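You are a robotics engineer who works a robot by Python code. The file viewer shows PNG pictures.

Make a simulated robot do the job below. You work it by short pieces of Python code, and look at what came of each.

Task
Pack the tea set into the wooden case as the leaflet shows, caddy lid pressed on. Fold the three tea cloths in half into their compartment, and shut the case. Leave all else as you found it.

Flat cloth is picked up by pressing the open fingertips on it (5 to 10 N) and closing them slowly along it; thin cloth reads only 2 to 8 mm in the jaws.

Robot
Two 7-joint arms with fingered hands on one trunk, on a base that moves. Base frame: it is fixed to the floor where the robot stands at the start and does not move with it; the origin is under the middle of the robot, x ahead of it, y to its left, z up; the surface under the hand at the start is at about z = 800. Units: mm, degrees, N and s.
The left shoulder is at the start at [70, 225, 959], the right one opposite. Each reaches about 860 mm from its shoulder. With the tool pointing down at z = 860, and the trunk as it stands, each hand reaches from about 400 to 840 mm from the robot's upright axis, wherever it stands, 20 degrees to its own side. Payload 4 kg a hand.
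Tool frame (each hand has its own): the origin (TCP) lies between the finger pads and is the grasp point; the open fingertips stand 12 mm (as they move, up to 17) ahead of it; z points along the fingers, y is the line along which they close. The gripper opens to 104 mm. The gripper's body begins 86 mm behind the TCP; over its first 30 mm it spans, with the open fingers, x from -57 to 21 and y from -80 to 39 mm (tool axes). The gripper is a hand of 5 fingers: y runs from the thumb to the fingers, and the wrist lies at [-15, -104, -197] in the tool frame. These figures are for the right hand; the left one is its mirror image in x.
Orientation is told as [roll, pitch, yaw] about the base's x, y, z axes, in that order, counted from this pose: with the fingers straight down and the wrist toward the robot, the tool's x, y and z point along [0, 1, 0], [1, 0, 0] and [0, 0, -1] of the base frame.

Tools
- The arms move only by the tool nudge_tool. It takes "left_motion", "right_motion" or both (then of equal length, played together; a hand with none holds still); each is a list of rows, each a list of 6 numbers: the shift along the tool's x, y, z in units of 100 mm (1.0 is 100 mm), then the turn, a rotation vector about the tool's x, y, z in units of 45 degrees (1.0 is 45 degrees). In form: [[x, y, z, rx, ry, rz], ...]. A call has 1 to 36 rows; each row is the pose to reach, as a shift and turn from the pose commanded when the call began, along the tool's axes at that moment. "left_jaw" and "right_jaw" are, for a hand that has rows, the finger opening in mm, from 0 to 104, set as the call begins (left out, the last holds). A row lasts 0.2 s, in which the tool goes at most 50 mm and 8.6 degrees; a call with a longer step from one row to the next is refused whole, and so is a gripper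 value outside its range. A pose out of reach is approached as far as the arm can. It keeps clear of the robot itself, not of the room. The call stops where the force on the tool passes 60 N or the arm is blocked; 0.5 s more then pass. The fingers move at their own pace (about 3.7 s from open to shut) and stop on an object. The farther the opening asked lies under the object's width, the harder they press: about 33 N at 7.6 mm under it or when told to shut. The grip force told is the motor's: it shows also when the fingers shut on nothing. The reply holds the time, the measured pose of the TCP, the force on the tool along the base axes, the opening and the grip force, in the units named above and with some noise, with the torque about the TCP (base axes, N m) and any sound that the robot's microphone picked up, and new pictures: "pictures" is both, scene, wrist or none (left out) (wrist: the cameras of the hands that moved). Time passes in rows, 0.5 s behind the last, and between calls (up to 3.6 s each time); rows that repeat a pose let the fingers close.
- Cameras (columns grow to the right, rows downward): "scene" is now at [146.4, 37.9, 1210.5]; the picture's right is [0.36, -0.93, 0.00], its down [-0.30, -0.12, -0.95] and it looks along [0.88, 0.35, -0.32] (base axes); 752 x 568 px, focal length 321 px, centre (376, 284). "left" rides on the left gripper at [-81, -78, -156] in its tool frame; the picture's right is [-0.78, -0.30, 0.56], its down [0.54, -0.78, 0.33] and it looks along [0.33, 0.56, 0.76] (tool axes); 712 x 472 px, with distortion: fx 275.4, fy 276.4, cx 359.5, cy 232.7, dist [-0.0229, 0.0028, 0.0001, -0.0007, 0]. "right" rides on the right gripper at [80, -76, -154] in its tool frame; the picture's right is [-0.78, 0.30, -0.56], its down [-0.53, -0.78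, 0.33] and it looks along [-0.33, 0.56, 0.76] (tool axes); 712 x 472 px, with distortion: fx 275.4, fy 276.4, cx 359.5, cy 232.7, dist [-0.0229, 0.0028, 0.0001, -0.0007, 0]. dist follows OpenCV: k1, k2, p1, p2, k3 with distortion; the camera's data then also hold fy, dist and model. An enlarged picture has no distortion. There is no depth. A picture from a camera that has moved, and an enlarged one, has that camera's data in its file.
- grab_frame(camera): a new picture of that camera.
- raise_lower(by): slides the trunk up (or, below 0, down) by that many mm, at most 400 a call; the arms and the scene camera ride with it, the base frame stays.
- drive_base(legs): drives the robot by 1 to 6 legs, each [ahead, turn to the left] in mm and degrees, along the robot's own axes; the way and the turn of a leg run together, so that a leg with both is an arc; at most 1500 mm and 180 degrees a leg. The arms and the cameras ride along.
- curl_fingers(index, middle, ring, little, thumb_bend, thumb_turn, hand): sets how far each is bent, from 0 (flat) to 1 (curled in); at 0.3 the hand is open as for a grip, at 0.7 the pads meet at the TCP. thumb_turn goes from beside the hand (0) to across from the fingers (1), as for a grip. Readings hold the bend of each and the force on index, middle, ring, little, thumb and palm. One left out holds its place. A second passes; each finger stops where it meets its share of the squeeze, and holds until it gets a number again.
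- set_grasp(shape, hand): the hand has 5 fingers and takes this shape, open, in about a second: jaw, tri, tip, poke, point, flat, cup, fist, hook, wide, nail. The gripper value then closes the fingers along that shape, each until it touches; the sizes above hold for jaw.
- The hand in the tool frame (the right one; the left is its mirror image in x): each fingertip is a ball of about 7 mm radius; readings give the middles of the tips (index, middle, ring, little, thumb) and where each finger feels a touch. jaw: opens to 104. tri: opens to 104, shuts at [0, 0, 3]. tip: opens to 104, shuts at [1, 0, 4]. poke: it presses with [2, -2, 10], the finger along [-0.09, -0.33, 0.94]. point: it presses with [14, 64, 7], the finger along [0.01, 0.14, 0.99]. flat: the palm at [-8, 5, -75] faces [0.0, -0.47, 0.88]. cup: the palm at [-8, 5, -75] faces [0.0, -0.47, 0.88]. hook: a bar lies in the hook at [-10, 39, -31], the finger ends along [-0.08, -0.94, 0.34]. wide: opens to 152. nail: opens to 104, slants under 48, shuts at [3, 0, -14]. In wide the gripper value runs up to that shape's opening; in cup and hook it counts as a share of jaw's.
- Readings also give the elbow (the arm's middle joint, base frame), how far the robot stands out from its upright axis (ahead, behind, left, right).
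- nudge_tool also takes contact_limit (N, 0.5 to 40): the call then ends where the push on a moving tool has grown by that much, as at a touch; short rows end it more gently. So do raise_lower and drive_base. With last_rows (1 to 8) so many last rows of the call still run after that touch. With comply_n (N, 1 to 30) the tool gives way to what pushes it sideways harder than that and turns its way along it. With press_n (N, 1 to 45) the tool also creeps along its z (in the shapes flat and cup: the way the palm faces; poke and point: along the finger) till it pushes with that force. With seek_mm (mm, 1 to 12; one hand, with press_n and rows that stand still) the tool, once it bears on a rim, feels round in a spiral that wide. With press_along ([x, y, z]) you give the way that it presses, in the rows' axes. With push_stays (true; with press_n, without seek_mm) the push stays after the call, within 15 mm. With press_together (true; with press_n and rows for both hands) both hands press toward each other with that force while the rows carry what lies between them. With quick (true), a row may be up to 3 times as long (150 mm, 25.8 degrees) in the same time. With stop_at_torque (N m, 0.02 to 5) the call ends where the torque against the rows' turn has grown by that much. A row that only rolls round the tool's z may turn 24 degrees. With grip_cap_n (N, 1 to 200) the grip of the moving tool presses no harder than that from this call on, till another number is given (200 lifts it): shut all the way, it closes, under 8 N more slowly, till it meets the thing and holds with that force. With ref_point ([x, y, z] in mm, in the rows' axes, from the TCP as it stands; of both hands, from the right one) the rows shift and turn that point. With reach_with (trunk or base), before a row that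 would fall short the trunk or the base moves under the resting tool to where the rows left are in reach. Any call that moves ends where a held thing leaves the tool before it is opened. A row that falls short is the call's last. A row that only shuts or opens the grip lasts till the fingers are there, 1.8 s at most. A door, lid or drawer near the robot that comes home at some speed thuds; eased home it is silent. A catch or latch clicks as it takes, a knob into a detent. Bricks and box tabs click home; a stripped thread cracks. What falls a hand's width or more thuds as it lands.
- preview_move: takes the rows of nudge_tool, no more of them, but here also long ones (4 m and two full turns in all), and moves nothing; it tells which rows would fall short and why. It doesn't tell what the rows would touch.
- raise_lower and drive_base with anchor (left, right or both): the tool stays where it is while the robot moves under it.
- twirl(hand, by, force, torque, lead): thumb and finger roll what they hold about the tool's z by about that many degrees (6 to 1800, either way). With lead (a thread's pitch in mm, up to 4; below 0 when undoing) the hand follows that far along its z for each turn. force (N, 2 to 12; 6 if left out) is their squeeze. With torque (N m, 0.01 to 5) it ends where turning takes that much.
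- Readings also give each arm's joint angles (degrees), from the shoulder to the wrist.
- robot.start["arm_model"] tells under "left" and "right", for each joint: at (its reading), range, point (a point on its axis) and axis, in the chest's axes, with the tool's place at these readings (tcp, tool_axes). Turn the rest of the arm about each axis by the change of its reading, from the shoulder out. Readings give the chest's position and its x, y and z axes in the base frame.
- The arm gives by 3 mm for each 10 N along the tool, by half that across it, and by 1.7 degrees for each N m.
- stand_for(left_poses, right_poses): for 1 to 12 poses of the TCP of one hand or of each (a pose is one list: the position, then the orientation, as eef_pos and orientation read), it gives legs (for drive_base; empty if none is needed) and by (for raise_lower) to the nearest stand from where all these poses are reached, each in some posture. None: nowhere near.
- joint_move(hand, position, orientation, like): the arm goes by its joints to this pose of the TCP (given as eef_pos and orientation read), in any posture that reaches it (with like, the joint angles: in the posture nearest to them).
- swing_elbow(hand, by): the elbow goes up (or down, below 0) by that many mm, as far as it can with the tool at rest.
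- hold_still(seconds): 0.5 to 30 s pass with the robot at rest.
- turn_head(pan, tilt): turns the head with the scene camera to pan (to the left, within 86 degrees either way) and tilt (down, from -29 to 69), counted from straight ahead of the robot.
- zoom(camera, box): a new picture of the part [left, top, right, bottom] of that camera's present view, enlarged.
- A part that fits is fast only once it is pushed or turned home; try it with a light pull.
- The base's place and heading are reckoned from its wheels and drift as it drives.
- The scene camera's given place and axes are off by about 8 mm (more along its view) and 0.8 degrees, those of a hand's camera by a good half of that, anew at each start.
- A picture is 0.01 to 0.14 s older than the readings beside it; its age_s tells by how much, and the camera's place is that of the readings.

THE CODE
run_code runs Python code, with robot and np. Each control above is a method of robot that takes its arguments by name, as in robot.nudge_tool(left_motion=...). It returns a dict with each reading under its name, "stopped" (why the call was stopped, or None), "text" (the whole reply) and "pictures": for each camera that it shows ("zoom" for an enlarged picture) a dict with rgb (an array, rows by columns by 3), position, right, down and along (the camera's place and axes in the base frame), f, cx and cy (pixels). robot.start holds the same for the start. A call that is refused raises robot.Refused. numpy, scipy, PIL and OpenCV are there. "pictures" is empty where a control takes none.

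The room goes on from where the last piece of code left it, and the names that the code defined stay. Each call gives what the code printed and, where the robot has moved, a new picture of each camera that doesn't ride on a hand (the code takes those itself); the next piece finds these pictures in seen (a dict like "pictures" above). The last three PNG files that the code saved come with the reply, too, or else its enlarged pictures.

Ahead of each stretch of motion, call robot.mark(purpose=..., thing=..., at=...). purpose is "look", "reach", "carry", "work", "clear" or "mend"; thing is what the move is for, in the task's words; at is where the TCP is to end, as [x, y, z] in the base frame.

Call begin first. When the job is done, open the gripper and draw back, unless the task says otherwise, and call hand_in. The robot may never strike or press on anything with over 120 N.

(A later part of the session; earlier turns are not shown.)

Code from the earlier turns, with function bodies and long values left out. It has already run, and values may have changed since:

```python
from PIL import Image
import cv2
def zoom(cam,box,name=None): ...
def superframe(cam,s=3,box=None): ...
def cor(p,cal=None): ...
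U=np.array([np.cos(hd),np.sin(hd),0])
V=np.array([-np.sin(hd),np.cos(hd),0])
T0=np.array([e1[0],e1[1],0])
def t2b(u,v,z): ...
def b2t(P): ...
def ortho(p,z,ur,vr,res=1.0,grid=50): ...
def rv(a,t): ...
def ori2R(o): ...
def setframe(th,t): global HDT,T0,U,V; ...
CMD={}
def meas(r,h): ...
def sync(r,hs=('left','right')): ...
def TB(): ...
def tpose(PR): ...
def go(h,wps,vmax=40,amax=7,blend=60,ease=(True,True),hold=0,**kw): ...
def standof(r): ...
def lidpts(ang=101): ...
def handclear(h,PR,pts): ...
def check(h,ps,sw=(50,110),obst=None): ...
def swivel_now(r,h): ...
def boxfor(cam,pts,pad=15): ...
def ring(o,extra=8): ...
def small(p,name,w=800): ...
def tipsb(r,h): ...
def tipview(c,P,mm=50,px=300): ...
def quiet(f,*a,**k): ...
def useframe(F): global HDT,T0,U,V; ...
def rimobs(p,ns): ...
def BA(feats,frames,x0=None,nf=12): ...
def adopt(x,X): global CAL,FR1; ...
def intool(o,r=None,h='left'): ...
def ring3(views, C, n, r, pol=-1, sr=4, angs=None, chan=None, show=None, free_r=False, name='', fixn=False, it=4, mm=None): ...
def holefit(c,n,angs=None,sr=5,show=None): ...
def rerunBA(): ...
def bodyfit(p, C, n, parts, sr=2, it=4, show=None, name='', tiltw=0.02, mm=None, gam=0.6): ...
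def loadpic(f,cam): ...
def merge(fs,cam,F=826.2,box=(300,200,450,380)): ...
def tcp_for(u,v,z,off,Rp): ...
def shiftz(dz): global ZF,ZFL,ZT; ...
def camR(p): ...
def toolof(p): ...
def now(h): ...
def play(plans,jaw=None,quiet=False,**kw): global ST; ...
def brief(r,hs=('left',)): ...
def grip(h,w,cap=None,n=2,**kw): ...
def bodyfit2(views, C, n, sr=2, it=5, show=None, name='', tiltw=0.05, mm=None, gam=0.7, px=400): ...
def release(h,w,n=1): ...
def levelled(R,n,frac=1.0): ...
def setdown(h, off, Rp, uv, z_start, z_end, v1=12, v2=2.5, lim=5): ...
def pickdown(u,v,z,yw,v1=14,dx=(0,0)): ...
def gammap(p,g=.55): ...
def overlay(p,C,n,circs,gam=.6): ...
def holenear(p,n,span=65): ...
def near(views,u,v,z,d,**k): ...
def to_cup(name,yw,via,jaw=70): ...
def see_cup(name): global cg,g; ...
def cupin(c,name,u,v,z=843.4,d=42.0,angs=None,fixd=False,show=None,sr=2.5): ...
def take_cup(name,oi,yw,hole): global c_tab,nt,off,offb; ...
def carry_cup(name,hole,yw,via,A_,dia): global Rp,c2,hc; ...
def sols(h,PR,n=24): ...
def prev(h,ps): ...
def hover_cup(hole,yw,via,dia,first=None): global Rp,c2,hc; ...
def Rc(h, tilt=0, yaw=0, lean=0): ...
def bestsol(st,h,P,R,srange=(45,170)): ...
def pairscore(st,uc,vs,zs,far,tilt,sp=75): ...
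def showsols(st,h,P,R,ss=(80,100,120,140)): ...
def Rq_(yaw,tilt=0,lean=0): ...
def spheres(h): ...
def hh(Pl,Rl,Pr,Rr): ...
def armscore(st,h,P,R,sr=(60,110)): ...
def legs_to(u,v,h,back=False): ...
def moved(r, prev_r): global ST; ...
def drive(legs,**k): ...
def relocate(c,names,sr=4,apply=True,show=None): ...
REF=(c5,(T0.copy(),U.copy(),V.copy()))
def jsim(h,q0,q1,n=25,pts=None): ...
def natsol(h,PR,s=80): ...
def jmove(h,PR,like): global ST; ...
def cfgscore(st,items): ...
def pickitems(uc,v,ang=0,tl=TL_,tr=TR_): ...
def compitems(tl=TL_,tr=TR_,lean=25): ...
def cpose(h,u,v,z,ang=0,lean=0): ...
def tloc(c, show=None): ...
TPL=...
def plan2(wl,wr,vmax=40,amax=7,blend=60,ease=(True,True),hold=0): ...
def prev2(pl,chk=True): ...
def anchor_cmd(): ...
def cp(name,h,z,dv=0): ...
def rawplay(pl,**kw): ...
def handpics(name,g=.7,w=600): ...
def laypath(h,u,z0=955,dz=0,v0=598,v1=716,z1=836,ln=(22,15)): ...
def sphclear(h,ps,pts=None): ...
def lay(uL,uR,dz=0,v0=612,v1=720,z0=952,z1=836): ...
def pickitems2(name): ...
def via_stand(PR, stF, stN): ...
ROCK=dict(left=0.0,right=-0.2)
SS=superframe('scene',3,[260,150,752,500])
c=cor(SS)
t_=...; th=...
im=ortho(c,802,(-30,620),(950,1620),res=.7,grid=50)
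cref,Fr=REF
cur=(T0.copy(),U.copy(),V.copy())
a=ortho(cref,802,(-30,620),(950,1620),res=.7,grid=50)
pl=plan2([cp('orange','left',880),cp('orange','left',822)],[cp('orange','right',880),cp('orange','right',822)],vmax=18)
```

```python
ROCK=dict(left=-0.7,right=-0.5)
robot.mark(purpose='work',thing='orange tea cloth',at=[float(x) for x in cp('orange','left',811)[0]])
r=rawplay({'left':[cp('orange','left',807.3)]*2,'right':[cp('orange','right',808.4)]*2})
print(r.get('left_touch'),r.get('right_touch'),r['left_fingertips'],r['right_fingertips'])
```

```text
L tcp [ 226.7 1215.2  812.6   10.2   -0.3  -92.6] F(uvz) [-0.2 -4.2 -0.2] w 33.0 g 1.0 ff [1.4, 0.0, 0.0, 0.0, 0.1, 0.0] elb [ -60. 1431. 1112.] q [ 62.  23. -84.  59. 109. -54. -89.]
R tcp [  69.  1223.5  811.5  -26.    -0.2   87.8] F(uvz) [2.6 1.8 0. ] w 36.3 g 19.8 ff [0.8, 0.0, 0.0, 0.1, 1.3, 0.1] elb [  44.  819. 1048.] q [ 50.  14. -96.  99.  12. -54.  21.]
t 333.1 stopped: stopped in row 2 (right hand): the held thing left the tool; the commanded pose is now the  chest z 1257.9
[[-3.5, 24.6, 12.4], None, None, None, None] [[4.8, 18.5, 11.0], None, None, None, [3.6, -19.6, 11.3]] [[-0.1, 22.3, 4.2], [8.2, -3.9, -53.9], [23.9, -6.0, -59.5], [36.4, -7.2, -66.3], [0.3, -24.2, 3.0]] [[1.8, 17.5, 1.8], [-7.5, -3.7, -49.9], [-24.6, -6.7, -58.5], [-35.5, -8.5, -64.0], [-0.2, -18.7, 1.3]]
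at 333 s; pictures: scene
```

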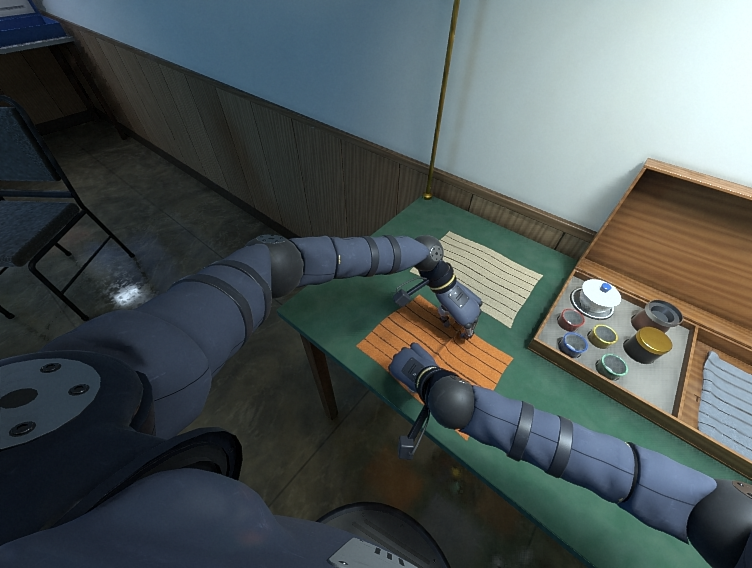

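```python
print(r['text'])
a=handpics('z0.png')
print(tpose(CMD['left']),tpose(CMD['right']))
```

```text
time_s: 333.1
left_eef_pos: [823.1, 775.1, 812.6]
left_orientation: [10.2, -0.3, -112.3]
left_force: [-1.6, -3.9, -0.2]
left_wrist_torque: [0.63, -0.25, 0.13]
left_gripper_width: 33.0
left_grasp_force: 1.0
left_shape: tip
left_bend: [0.58, 0.97, 0.98, 0.99, 0.56, 1.0]
left_finger forces: [1.4, 0.0, 0.0, 0.0, 0.1, 0.0]
left_fingertips: [[-0.1, 22.3, 4.2], [8.2, -3.9, -53.9], [23.9, -6.0, -59.5], [36.4, -7.2, -66.3], [0.3, -24.2, 3.0]]
left_touch: [[-3.5, 24.6, 12.4], -, -, -, -]
left_joint angles: [61.7, 22.7, -84.5, 58.6, 108.8, -53.8, -88.9]
left_elbow: [626.0, 1075.0, 1112.0]
right_eef_pos: [677.5, 836.1, 811.5]
right_orientation: [-26.0, -0.2, 68.1]
right_force: [3.0, 0.8, 0.0]
right_wrist_torque: [-0.13, 0.34, 0.15]
right_gripper_width: 36.3
right_grasp_force: 19.8
right_shape: tip
right_bend: [0.63, 0.95, 0.97, 0.98, 0.59, 1.0]
right_finger forces: [0.8, 0.0, 0.0, 0.1, 1.3, 0.1]
right_fingertips: [[1.8, 17.5, 1.8], [-7.5, -3.7, -49.9], [-24.6, -6.7, -58.5], [-35.5, -8.5, -64.0], [-0.2, -18.7, 1.3]]
right_touch: [[4.8, 18.5, 11.0], -, -, -, [3.6, -19.6, 11.3]]
right_joint angles: [50.1, 14.0, -95.9, 99.4, 11.5, -54.3, 20.6]
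right_elbow: [518.0, 464.0, 1048.0]
left joints allow a turn about the tool's z of: [60.0, -30.0]
right joints allow a turn about the tool's z of: [80.0, -120.0]
trunk travel left (down, up): [-753.0, 187.0]
robot x, y, heading: [239.9, 785.8, -7.6]
stands out: [640.0, 270.0, 400.0, 340.0]
chest position: [239.4, 787.9, 1257.9]
chest axes: [[0.9917, -0.1284, 0.0003], [0.1284, 0.9917, 0.0001], [-0.0003, -0.0001, 1.0]]
head pan, tilt: [28.1, 50.0]
stopped in row 2 (right hand): the held thing left the tool; the commanded pose is now the measured one
[ 225.  1214.5  808.    10.    -0.   -92.7] [  70.  1222.5  808.5  -26.    -0.3   87.4]
at 334 s; pictures: z0.png
```

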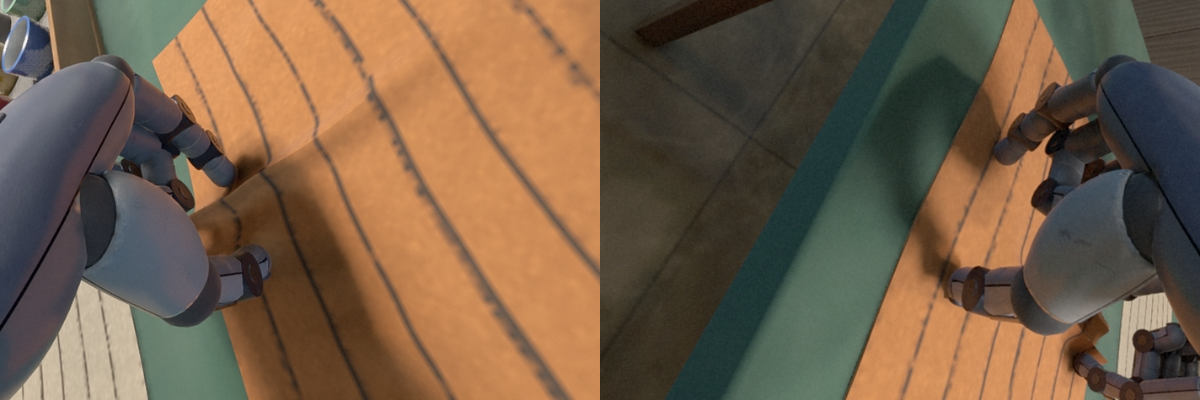

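```python
g=robot.grab_frame(camera='right')
print(g['text'])
a=handpics('z0.png',w=750)
print([ (k,v) for k,v in a[1].items() if k!='rgb'])
```

```text
taken
[('position', array([520.1, 817.6, 913. ])), ('right', array([0.5, 0.1, 0.8])), ('down', array([ 0.3, -1. , -0.1])), ('along', array([ 0.8,  0.3, -0.5])), ('f', 516.0), ('cx', 456.4), ('cy', 156.4), ('age_s', 0.108), ('cam', 'right')]
at 334 s; pictures: z0.png
```

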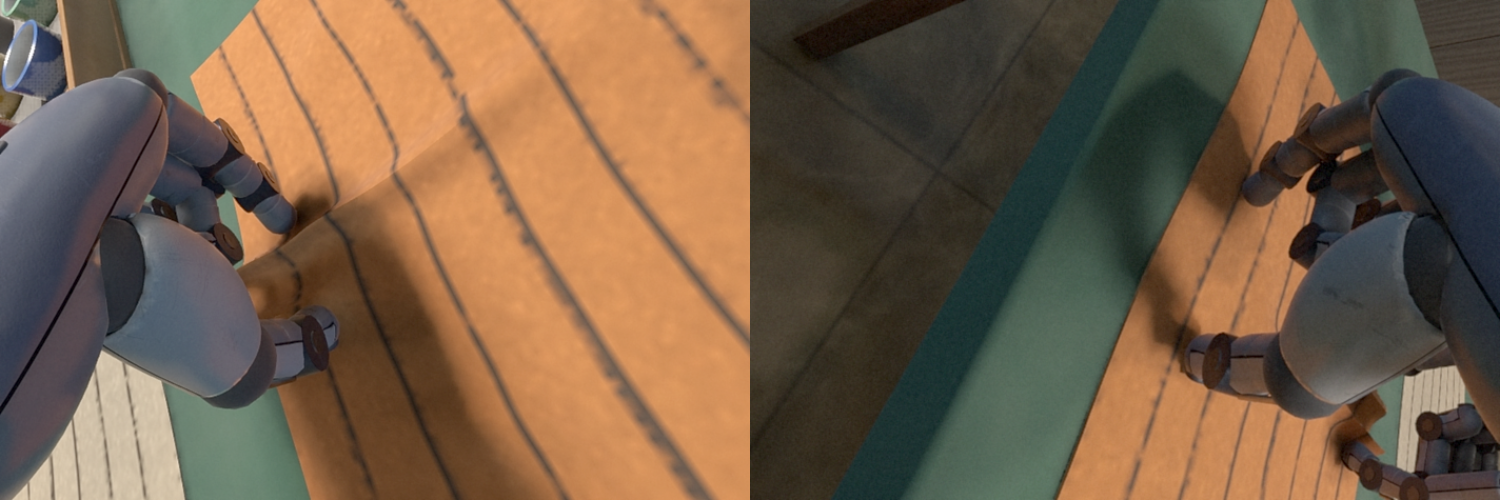

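```python
r=robot.hold_still(seconds=0.5);ST=r
brief(r,('left','right'))
print(r.get('left_touch'),r.get('right_touch'));print(r['left_fingertips'],r['right_fingertips'],r['left_bend'],r['right_bend'])
a=handpics('z0.png',w=750)
```

```text
L tcp [ 226.4 1216.1  812.5   10.1   -0.4  -92.6] F(uvz) [-1.6 -5.4  1. ] w 32.7 g 0.6 ff [1.2, 0.0, 0.0, 0.0, 0.2, 0.0] elb [ -61. 1431. 1112.] q [ 62.  23. -84.  58. 109. -54. -89.]
R tcp [  68.9 1223.8  811.1  -26.    -0.2   87.9] F(uvz) [2.1 2.5 0.3] w 67.7 g 16.2 ff [1.4, 0.1, 0.0, 0.0, 1.6, 0.0] elb [  45.  820. 1048.] q [ 50.  14. -96.  99.  12. -54.  21.]
t 334.3 stopped:   chest z 1258.1
[[-2.3, 24.7, 11.8], None, None, None, [-3.7, -26.8, 11.6]] [[2.4, 43.4, 11.6], None, None, None, [2.8, -49.8, 11.6]]
[[-0.6, 23.6, 3.9], [8.0, -4.1, -48.2], [24.5, -7.4, -57.2], [35.2, -8.5, -63.3], [0.5, -24.0, 2.9]] [[-0.9, 40.2, 3.8], [-7.3, -4.3, -47.5], [-25.3, -7.2, -54.7], [-35.9, -7.5, -61.4], [-0.1, -45.7, 1.7]] [0.57, 0.94, 0.96, 0.97, 0.57, 1.0] [0.44, 0.93, 0.95, 0.96, 0.43, 1.0]
at 334 s; pictures: scene, z0.png
```

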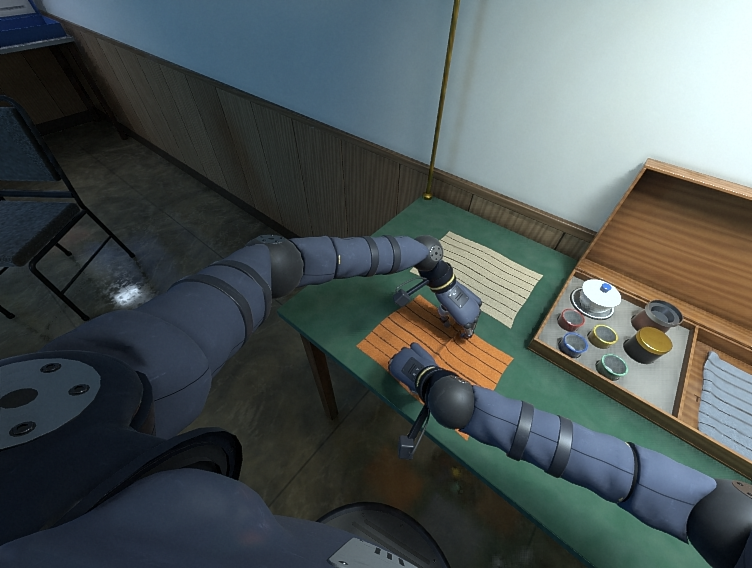

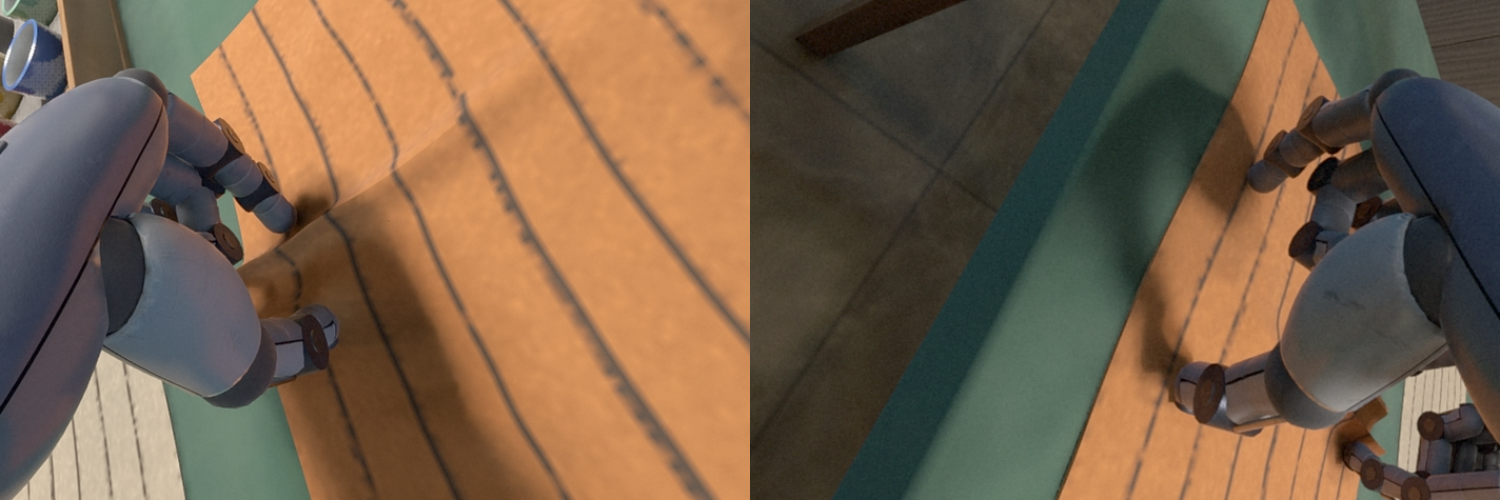

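```python
CMD['left']=(np.array([823.1,775.1,812.6]),ori2R([10.2,-0.3,-112.3]));CMD['right']=(np.array([677.5,836.1,811.5]),ori2R([-26.0,-0.2,68.1]))
robot.mark(purpose='work',thing='orange tea cloth',at=[float(x) for x in cp('orange','left',811)[0]])
r=rawplay({'left':[cp('orange','left',808.0,dv=1)]*4,'right':[cp('orange','right',808.2,dv=1)]*4},jaw=0,grip_cap_n=20)
print(r.get('left_touch'),r.get('right_touch'),r['left_fingertips'],r['right_fingertips'])
a=handpics('z0.png',w=750)
```

```text
L tcp [ 223.8 1215.4  809.3   10.1   -0.7  -93. ] F(uvz) [ 1.5 -5.1  3.8] w 10.6 g 19.6 ff [0.0, 0.0, 0.0, 0.1, 0.0, 0.0] elb [ -62. 1429. 1109.] q [ 61.  22. -84.  58. 109. -54. -90.]
R tcp [  68.1 1224.6  809.8  -26.    -0.4   87.9] F(uvz) [1.7 1.4 3.8] w 12.2 g 20.2 ff [0.1, 0.0, 0.0, 0.0, 0.1, 0.0] elb [  44.  820. 1047.] q [ 50.  14. -96.  99.  11. -54.  21.]
t 335.6 stopped:   chest z 1258.0
None None [[-3.7, -1.5, -0.5], [8.3, -3.1, -58.1], [24.8, -6.4, -64.2], [35.8, -5.7, -69.1], [5.0, -1.1, -3.0]] [[3.4, 2.0, -0.1], [-8.1, -3.1, -58.2], [-25.4, -5.9, -65.5], [-37.0, -5.6, -70.2], [-1.5, -5.7, 0.8]]
at 336 s; pictures: scene, z0.png
```

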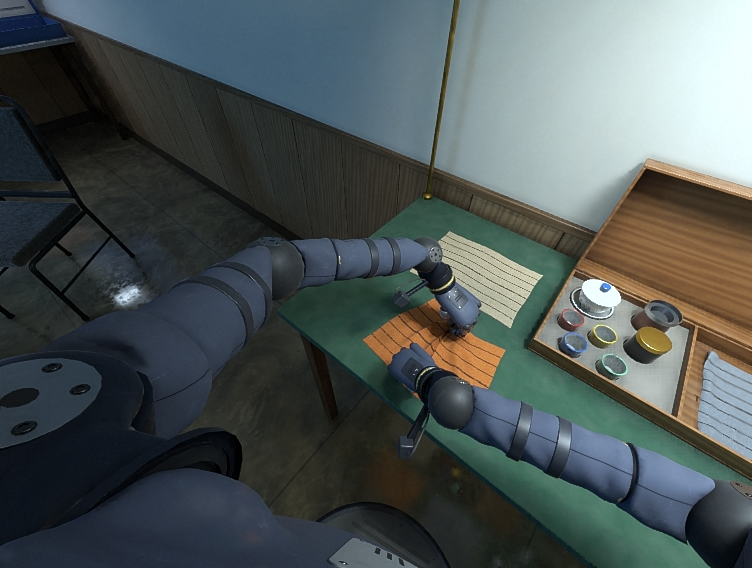

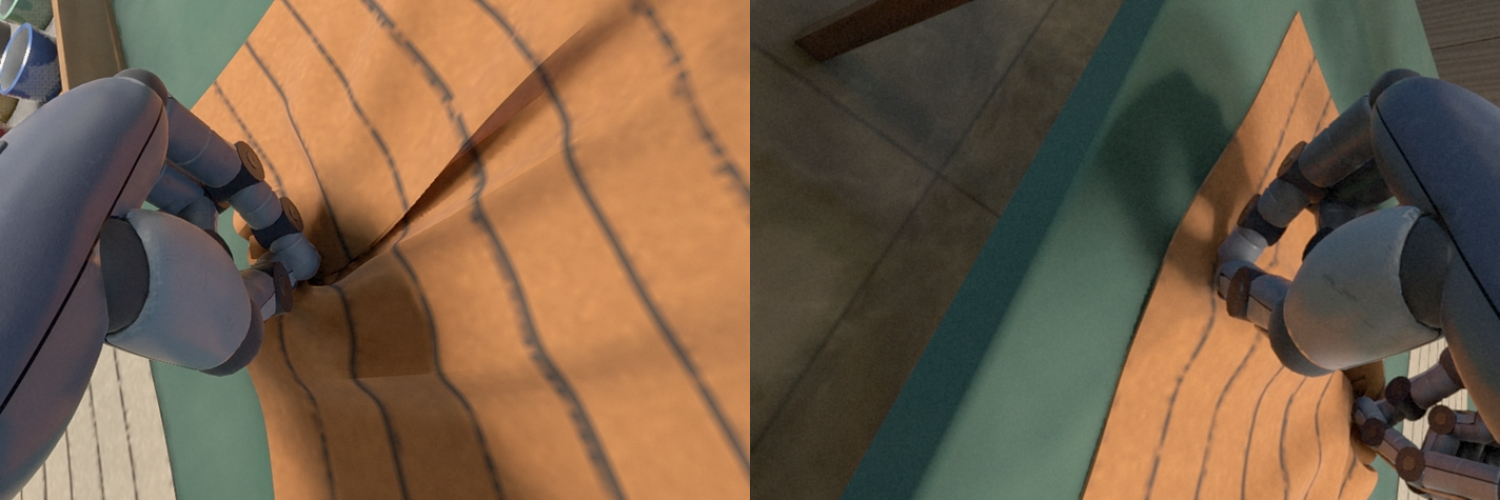

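```python
p=zoom('right',[270,220,420,330]);q=zoom('left',[300,220,450,330])
Image.fromarray(np.hstack([gammap(q,.7)['rgb'],gammap(p,.7)['rgb']])).save('z1.png')
SS=superframe('scene',4,[330,260,560,460]); c=cor(SS)
Image.fromarray(ortho(c,802,(-30,330),(1020,1420),res=.5,grid=50)).save('o0.png')
```

```text
at 336 s; pictures: z1.png, o0.png
```

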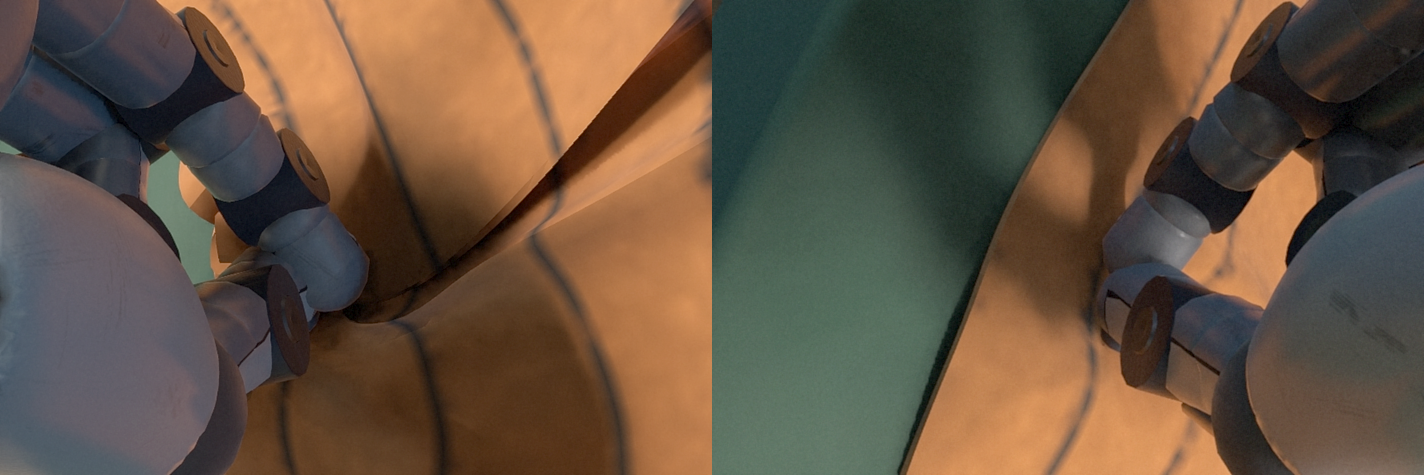

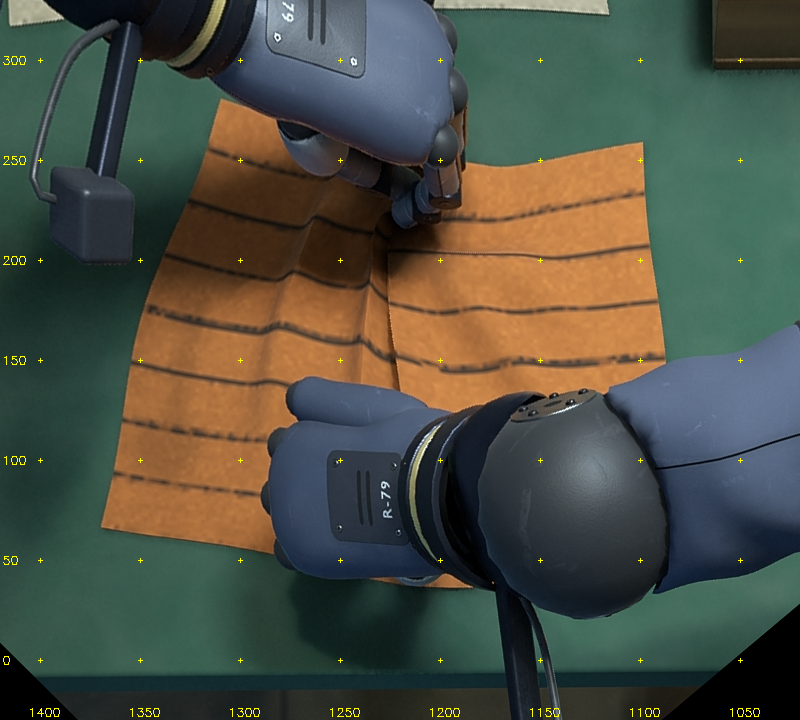

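```python
S=superframe('right',3,[150,120,480,472]); cr=cor(S)
im=ortho(gammap(cr,.7),802,(0,200),(1100,1380),res=.25,grid=20)
def mk(im,u,v,ur,vr,res,col=(255,0,0)):
    cv2.drawMarker(im,(int((vr[1]-v)/res),int((ur[1]-u)/res)),col,cv2.MARKER_TILTED_CROSS,14,2)
P,R=meas(r,'right')
for k in (0,4):
    t=b2t(P+R@np.array(r['right_fingertips'][k]));print(t);mk(im,t[0],t[1],(0,200),(1100,1380),.25)
for y,z in ((38,3.9),(-40,2.5)):
    t=b2t(P+R@np.array([0,y,z]));print(t);mk(im,t[0],t[1],(0,200),(1100,1380),.25,(0,255,255))
Image.fromarray(im).save('o0.png')
```

```text
[  65.1 1226.7  808.4]
[  69.6 1218.8  809.7]
[  71.2 1262.5  806.6]
[  67.8 1184.6  807.3]
at 336 s; pictures: o0.png
```

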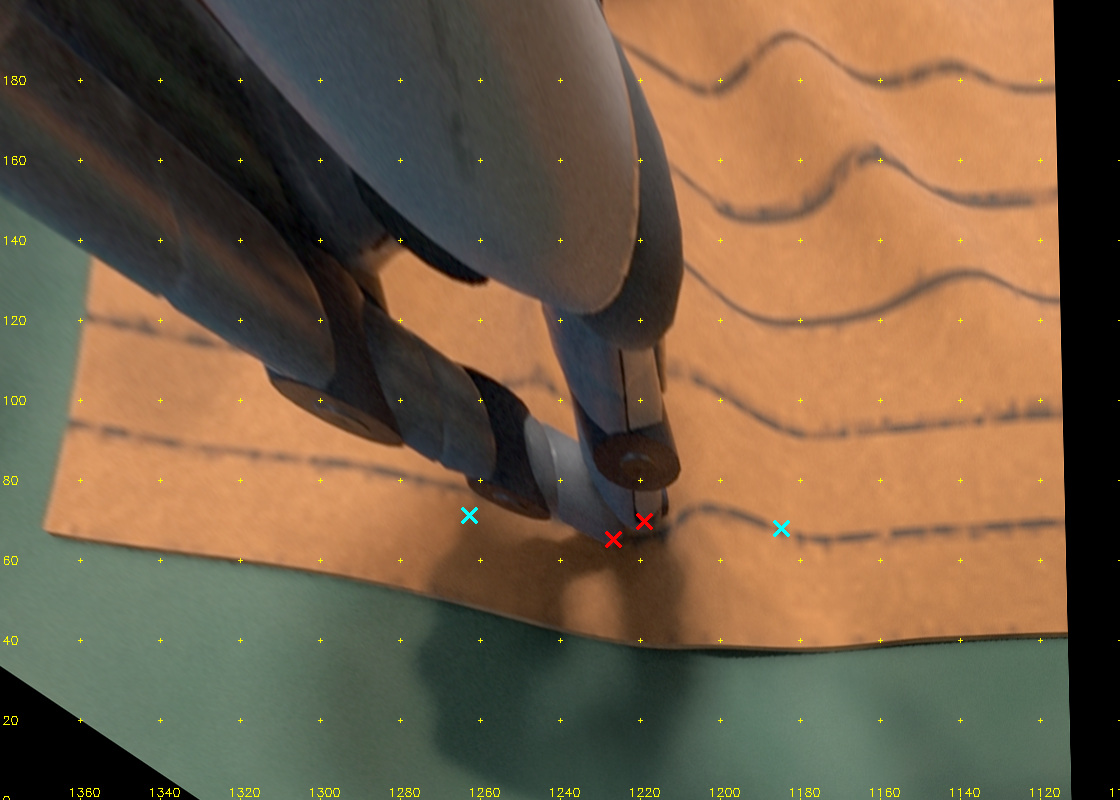

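```python
def rp(z,ang,u=70.5,v=1222.5,rock=-0.4):
    P,R=cpose('right',u,v,z,ang);return P,R@rv(np.array([1.,0,0]),np.radians(rock))
zs=[814,819,821,821.5,822,822,821.5,821,820,818,815,812,809.5,808.2,808.2]
ps=[rp(z,-2.7-4.3*min(1,i/8),v=1223.5-min(1,i/8)) for i,z in enumerate(zs)]
if prev('right',ps):
    robot.mark(purpose='mend',thing='orange tea cloth',at=[float(x) for x in rp(811,-7)[0]])
    r=rawplay({'right':ps},jaw=60)
    print(r.get('right_touch'),r['right_fingertips'])
    a=handpics('z0.png',w=750)
    if not r['stopped'] and r['right_gripper_width']>50:
        robot.mark(purpose='work',thing='orange tea cloth',at=[float(x) for x in rp(811,-7)[0]])
        r=rawplay({'right':[ps[-1]]*2},jaw=0,grip_cap_n=20)
        print(r.get('right_touch'),r['right_fingertips'])
        a=handpics('z1.png',w=750)
```

```text
['every row is in reach']
R tcp [  69.  1223.5  811.1  -26.1   -0.3   83.2] F(uvz) [0.7 1.5 5.8] w 59.1 g 0.1 ff [2.3, 0.0, 0.0, 0.1, 6.1, 0.0] elb [  37.  825. 1039.] q [ 48.  13. -94.  99.   9. -58.  24.]
t 339.4 stopped:   chest z 1258.1
[[3.4, 40.0, 11.4], None, None, None, [2.3, -43.0, 11.2]] [[0.5, 36.6, 2.7], [-9.6, -4.4, -47.1], [-25.0, -6.9, -56.4], [-36.0, -7.9, -61.7], [-1.5, -39.0, 3.9]]
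R tcp [  69.3 1223.1  809.6  -26.    -0.4   83.4] F(uvz) [1.  1.2 3.6] w 19.1 g 20.3 ff [0.0, 0.1, 0.0, 0.0, 0.1, 0.1] elb [  36.  824. 1038.] q [ 48.  13. -94.  99.   8. -58.  24.]
t 342.3 stopped:   chest z 1258.0
None [[4.0, 1.1, -1.1], [-8.6, -4.2, -53.5], [-25.7, -6.4, -61.8], [-35.8, -7.9, -67.1], [-1.3, -11.9, -0.1]]
at 343 s; pictures: scene, z0.png, z1.png
```

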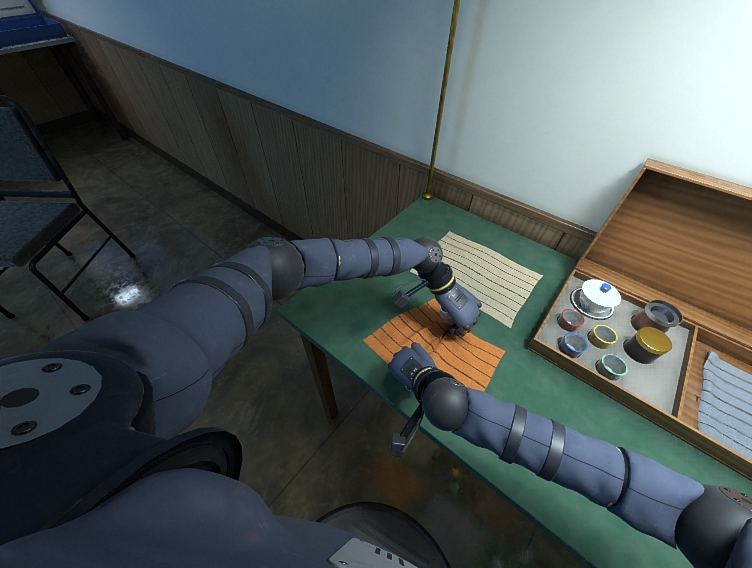

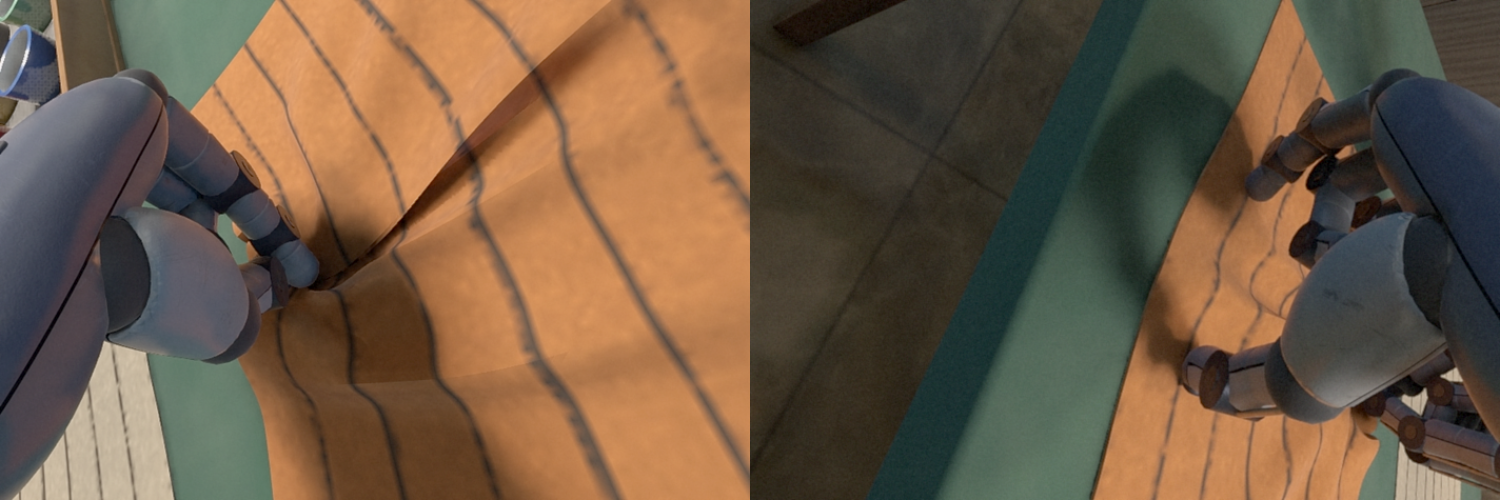

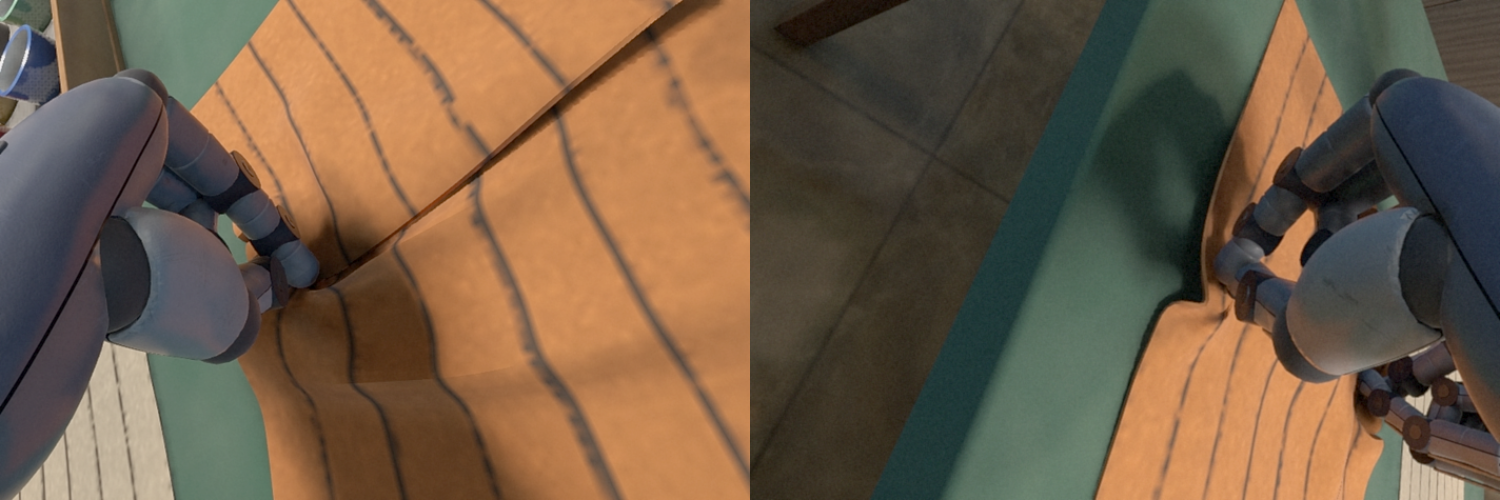

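```python
p=zoom('right',[270,220,420,330]);q=zoom('left',[300,220,450,330])
Image.fromarray(np.hstack([gammap(q,.7)['rgb'],gammap(p,.7)['rgb']])).save('z1.png')
S=superframe('left',2,[300,0,712,400]); Image.fromarray(gammap(S,.7)['rgb']).save('z2.png')
S=superframe('right',3,[150,120,480,472]); cr=cor(S)
im=ortho(gammap(cr,.7),802,(0,200),(1100,1380),res=.25,grid=20)
Image.fromarray(im).save('o0.png')
```

```text
at 343 s; pictures: z1.png, z2.png, o0.png
```

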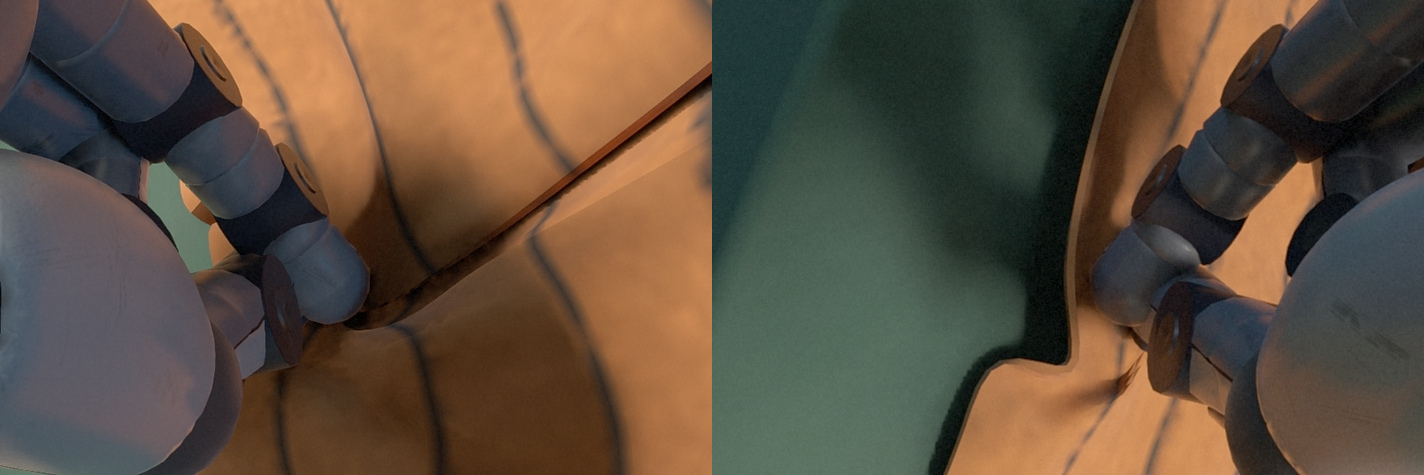

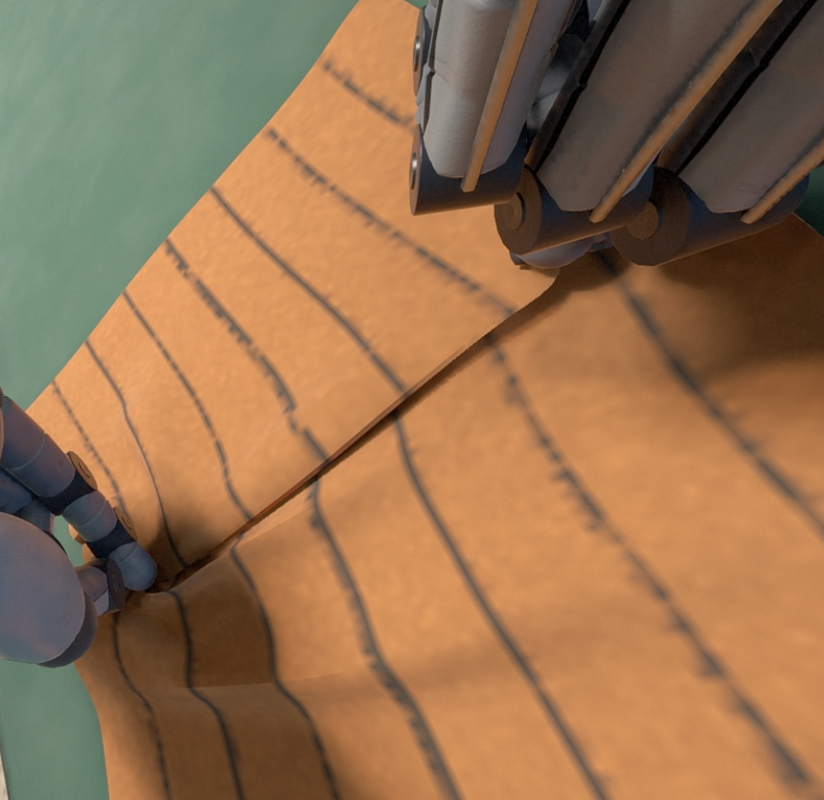

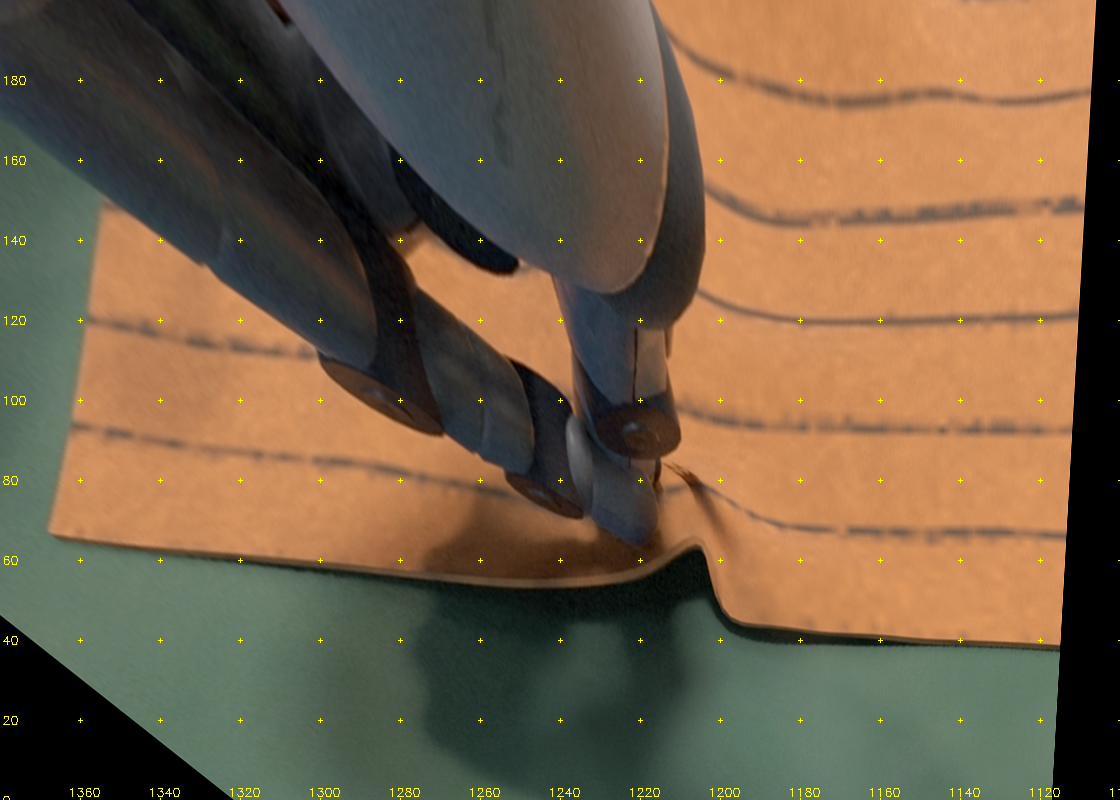

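```python
print(tpose(CMD['left']),tpose(CMD['right']))
def op(h,z,u,v,ang): return cpose(h,u,v,z,ang)
pl=plan2([op('left',870,224,1216,-2.7)],[op('right',870,72,1221,-4)],vmax=10)
if prev2(pl):
    robot.mark(purpose='carry',thing='orange tea cloth',at=[float(x) for x in t2b(224,1216,1005)])
    r=rawplay(pl)
    a=handpics('z0.png',w=750)
```

```text
[ 225.  1215.5  808.    10.    -0.7  -92.8] [  70.5 1222.5  808.2  -26.    -0.4   83.2]
['every row is in reach']
rows 9 hand gap 49
L tcp [ 224.7 1216.9  837.1    9.9   -0.6  -93. ] F(uvz) [-0.6 -5.3 -2.3] w 0.0 g 17.4 ff [0.0, 0.0, 0.0, 0.0, 0.0, 0.1] elb [ -63. 1442. 1122.] q [ 63.  25. -84.  63. 108. -55. -86.]
R tcp [  71.6 1222.3  836.9  -25.9   -0.4   84.6] F(uvz) [ 4.3  2.9 -0.1] w 0.0 g 20.0 ff [0.0, 0.0, 0.0, 0.0, 0.0, 0.0] elb [  46.  820. 1050.] q [ 50.  14. -93. 103.  12. -60.  22.]
t 344.2 stopped: stopped in row 5 (right hand): the held thing left the tool; the commanded pose is now the  chest z 1258.0
at 345 s; pictures: scene, z0.png
```

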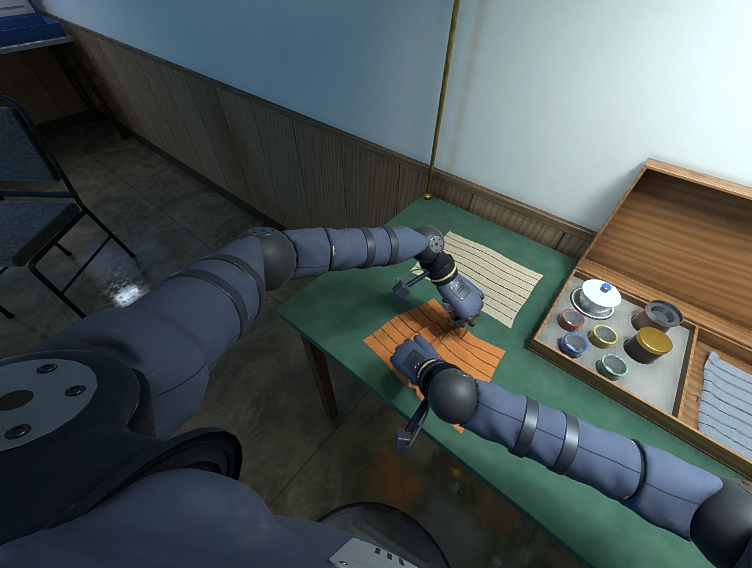

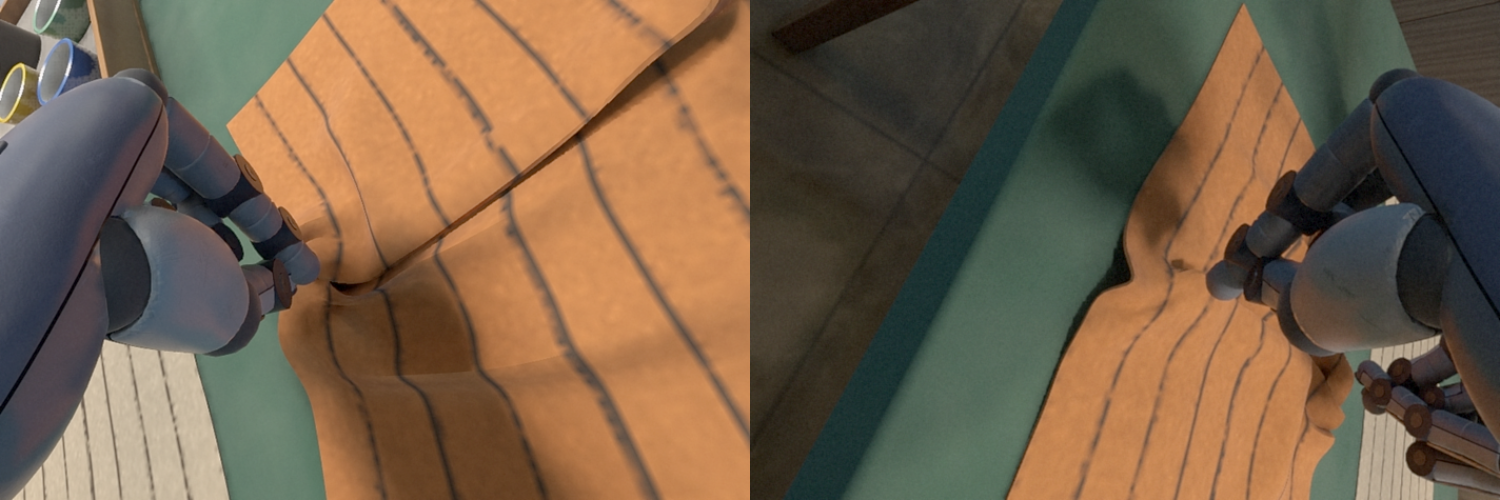

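```python
sync(r)
print(r['left_fingertips'],r['right_fingertips'])
SL=superframe('left',2,[200,0,712,472]); SR=superframe('right',2,[0,100,520,472])
Image.fromarray(gammap(SL,.7)['rgb']).save('z1.png');Image.fromarray(gammap(SR,.7)['rgb']).save('z2.png')
SS=superframe('scene',4,[330,260,560,460]); c=cor(SS)
ur,vr=(0,310),(1050,1400)
Image.fromarray(np.hstack([ortho(c,803,ur,vr,res=.5,grid=50),ortho(gammap(cor(SL),.7),803,ur,vr,res=.5,grid=50)])).save('o0.png')
```

```text
[[-2.9, -1.0, 2.3], [9.6, -4.0, -49.2], [25.4, -6.5, -58.4], [35.9, -7.9, -63.2], [6.4, -1.2, 1.0]] [[3.7, -8.7, -0.7], [-8.4, -1.6, -59.1], [-24.6, -3.7, -65.7], [-36.6, -5.2, -71.2], [-5.9, 2.0, -1.8]]
at 345 s; pictures: z1.png, z2.png, o0.png
```

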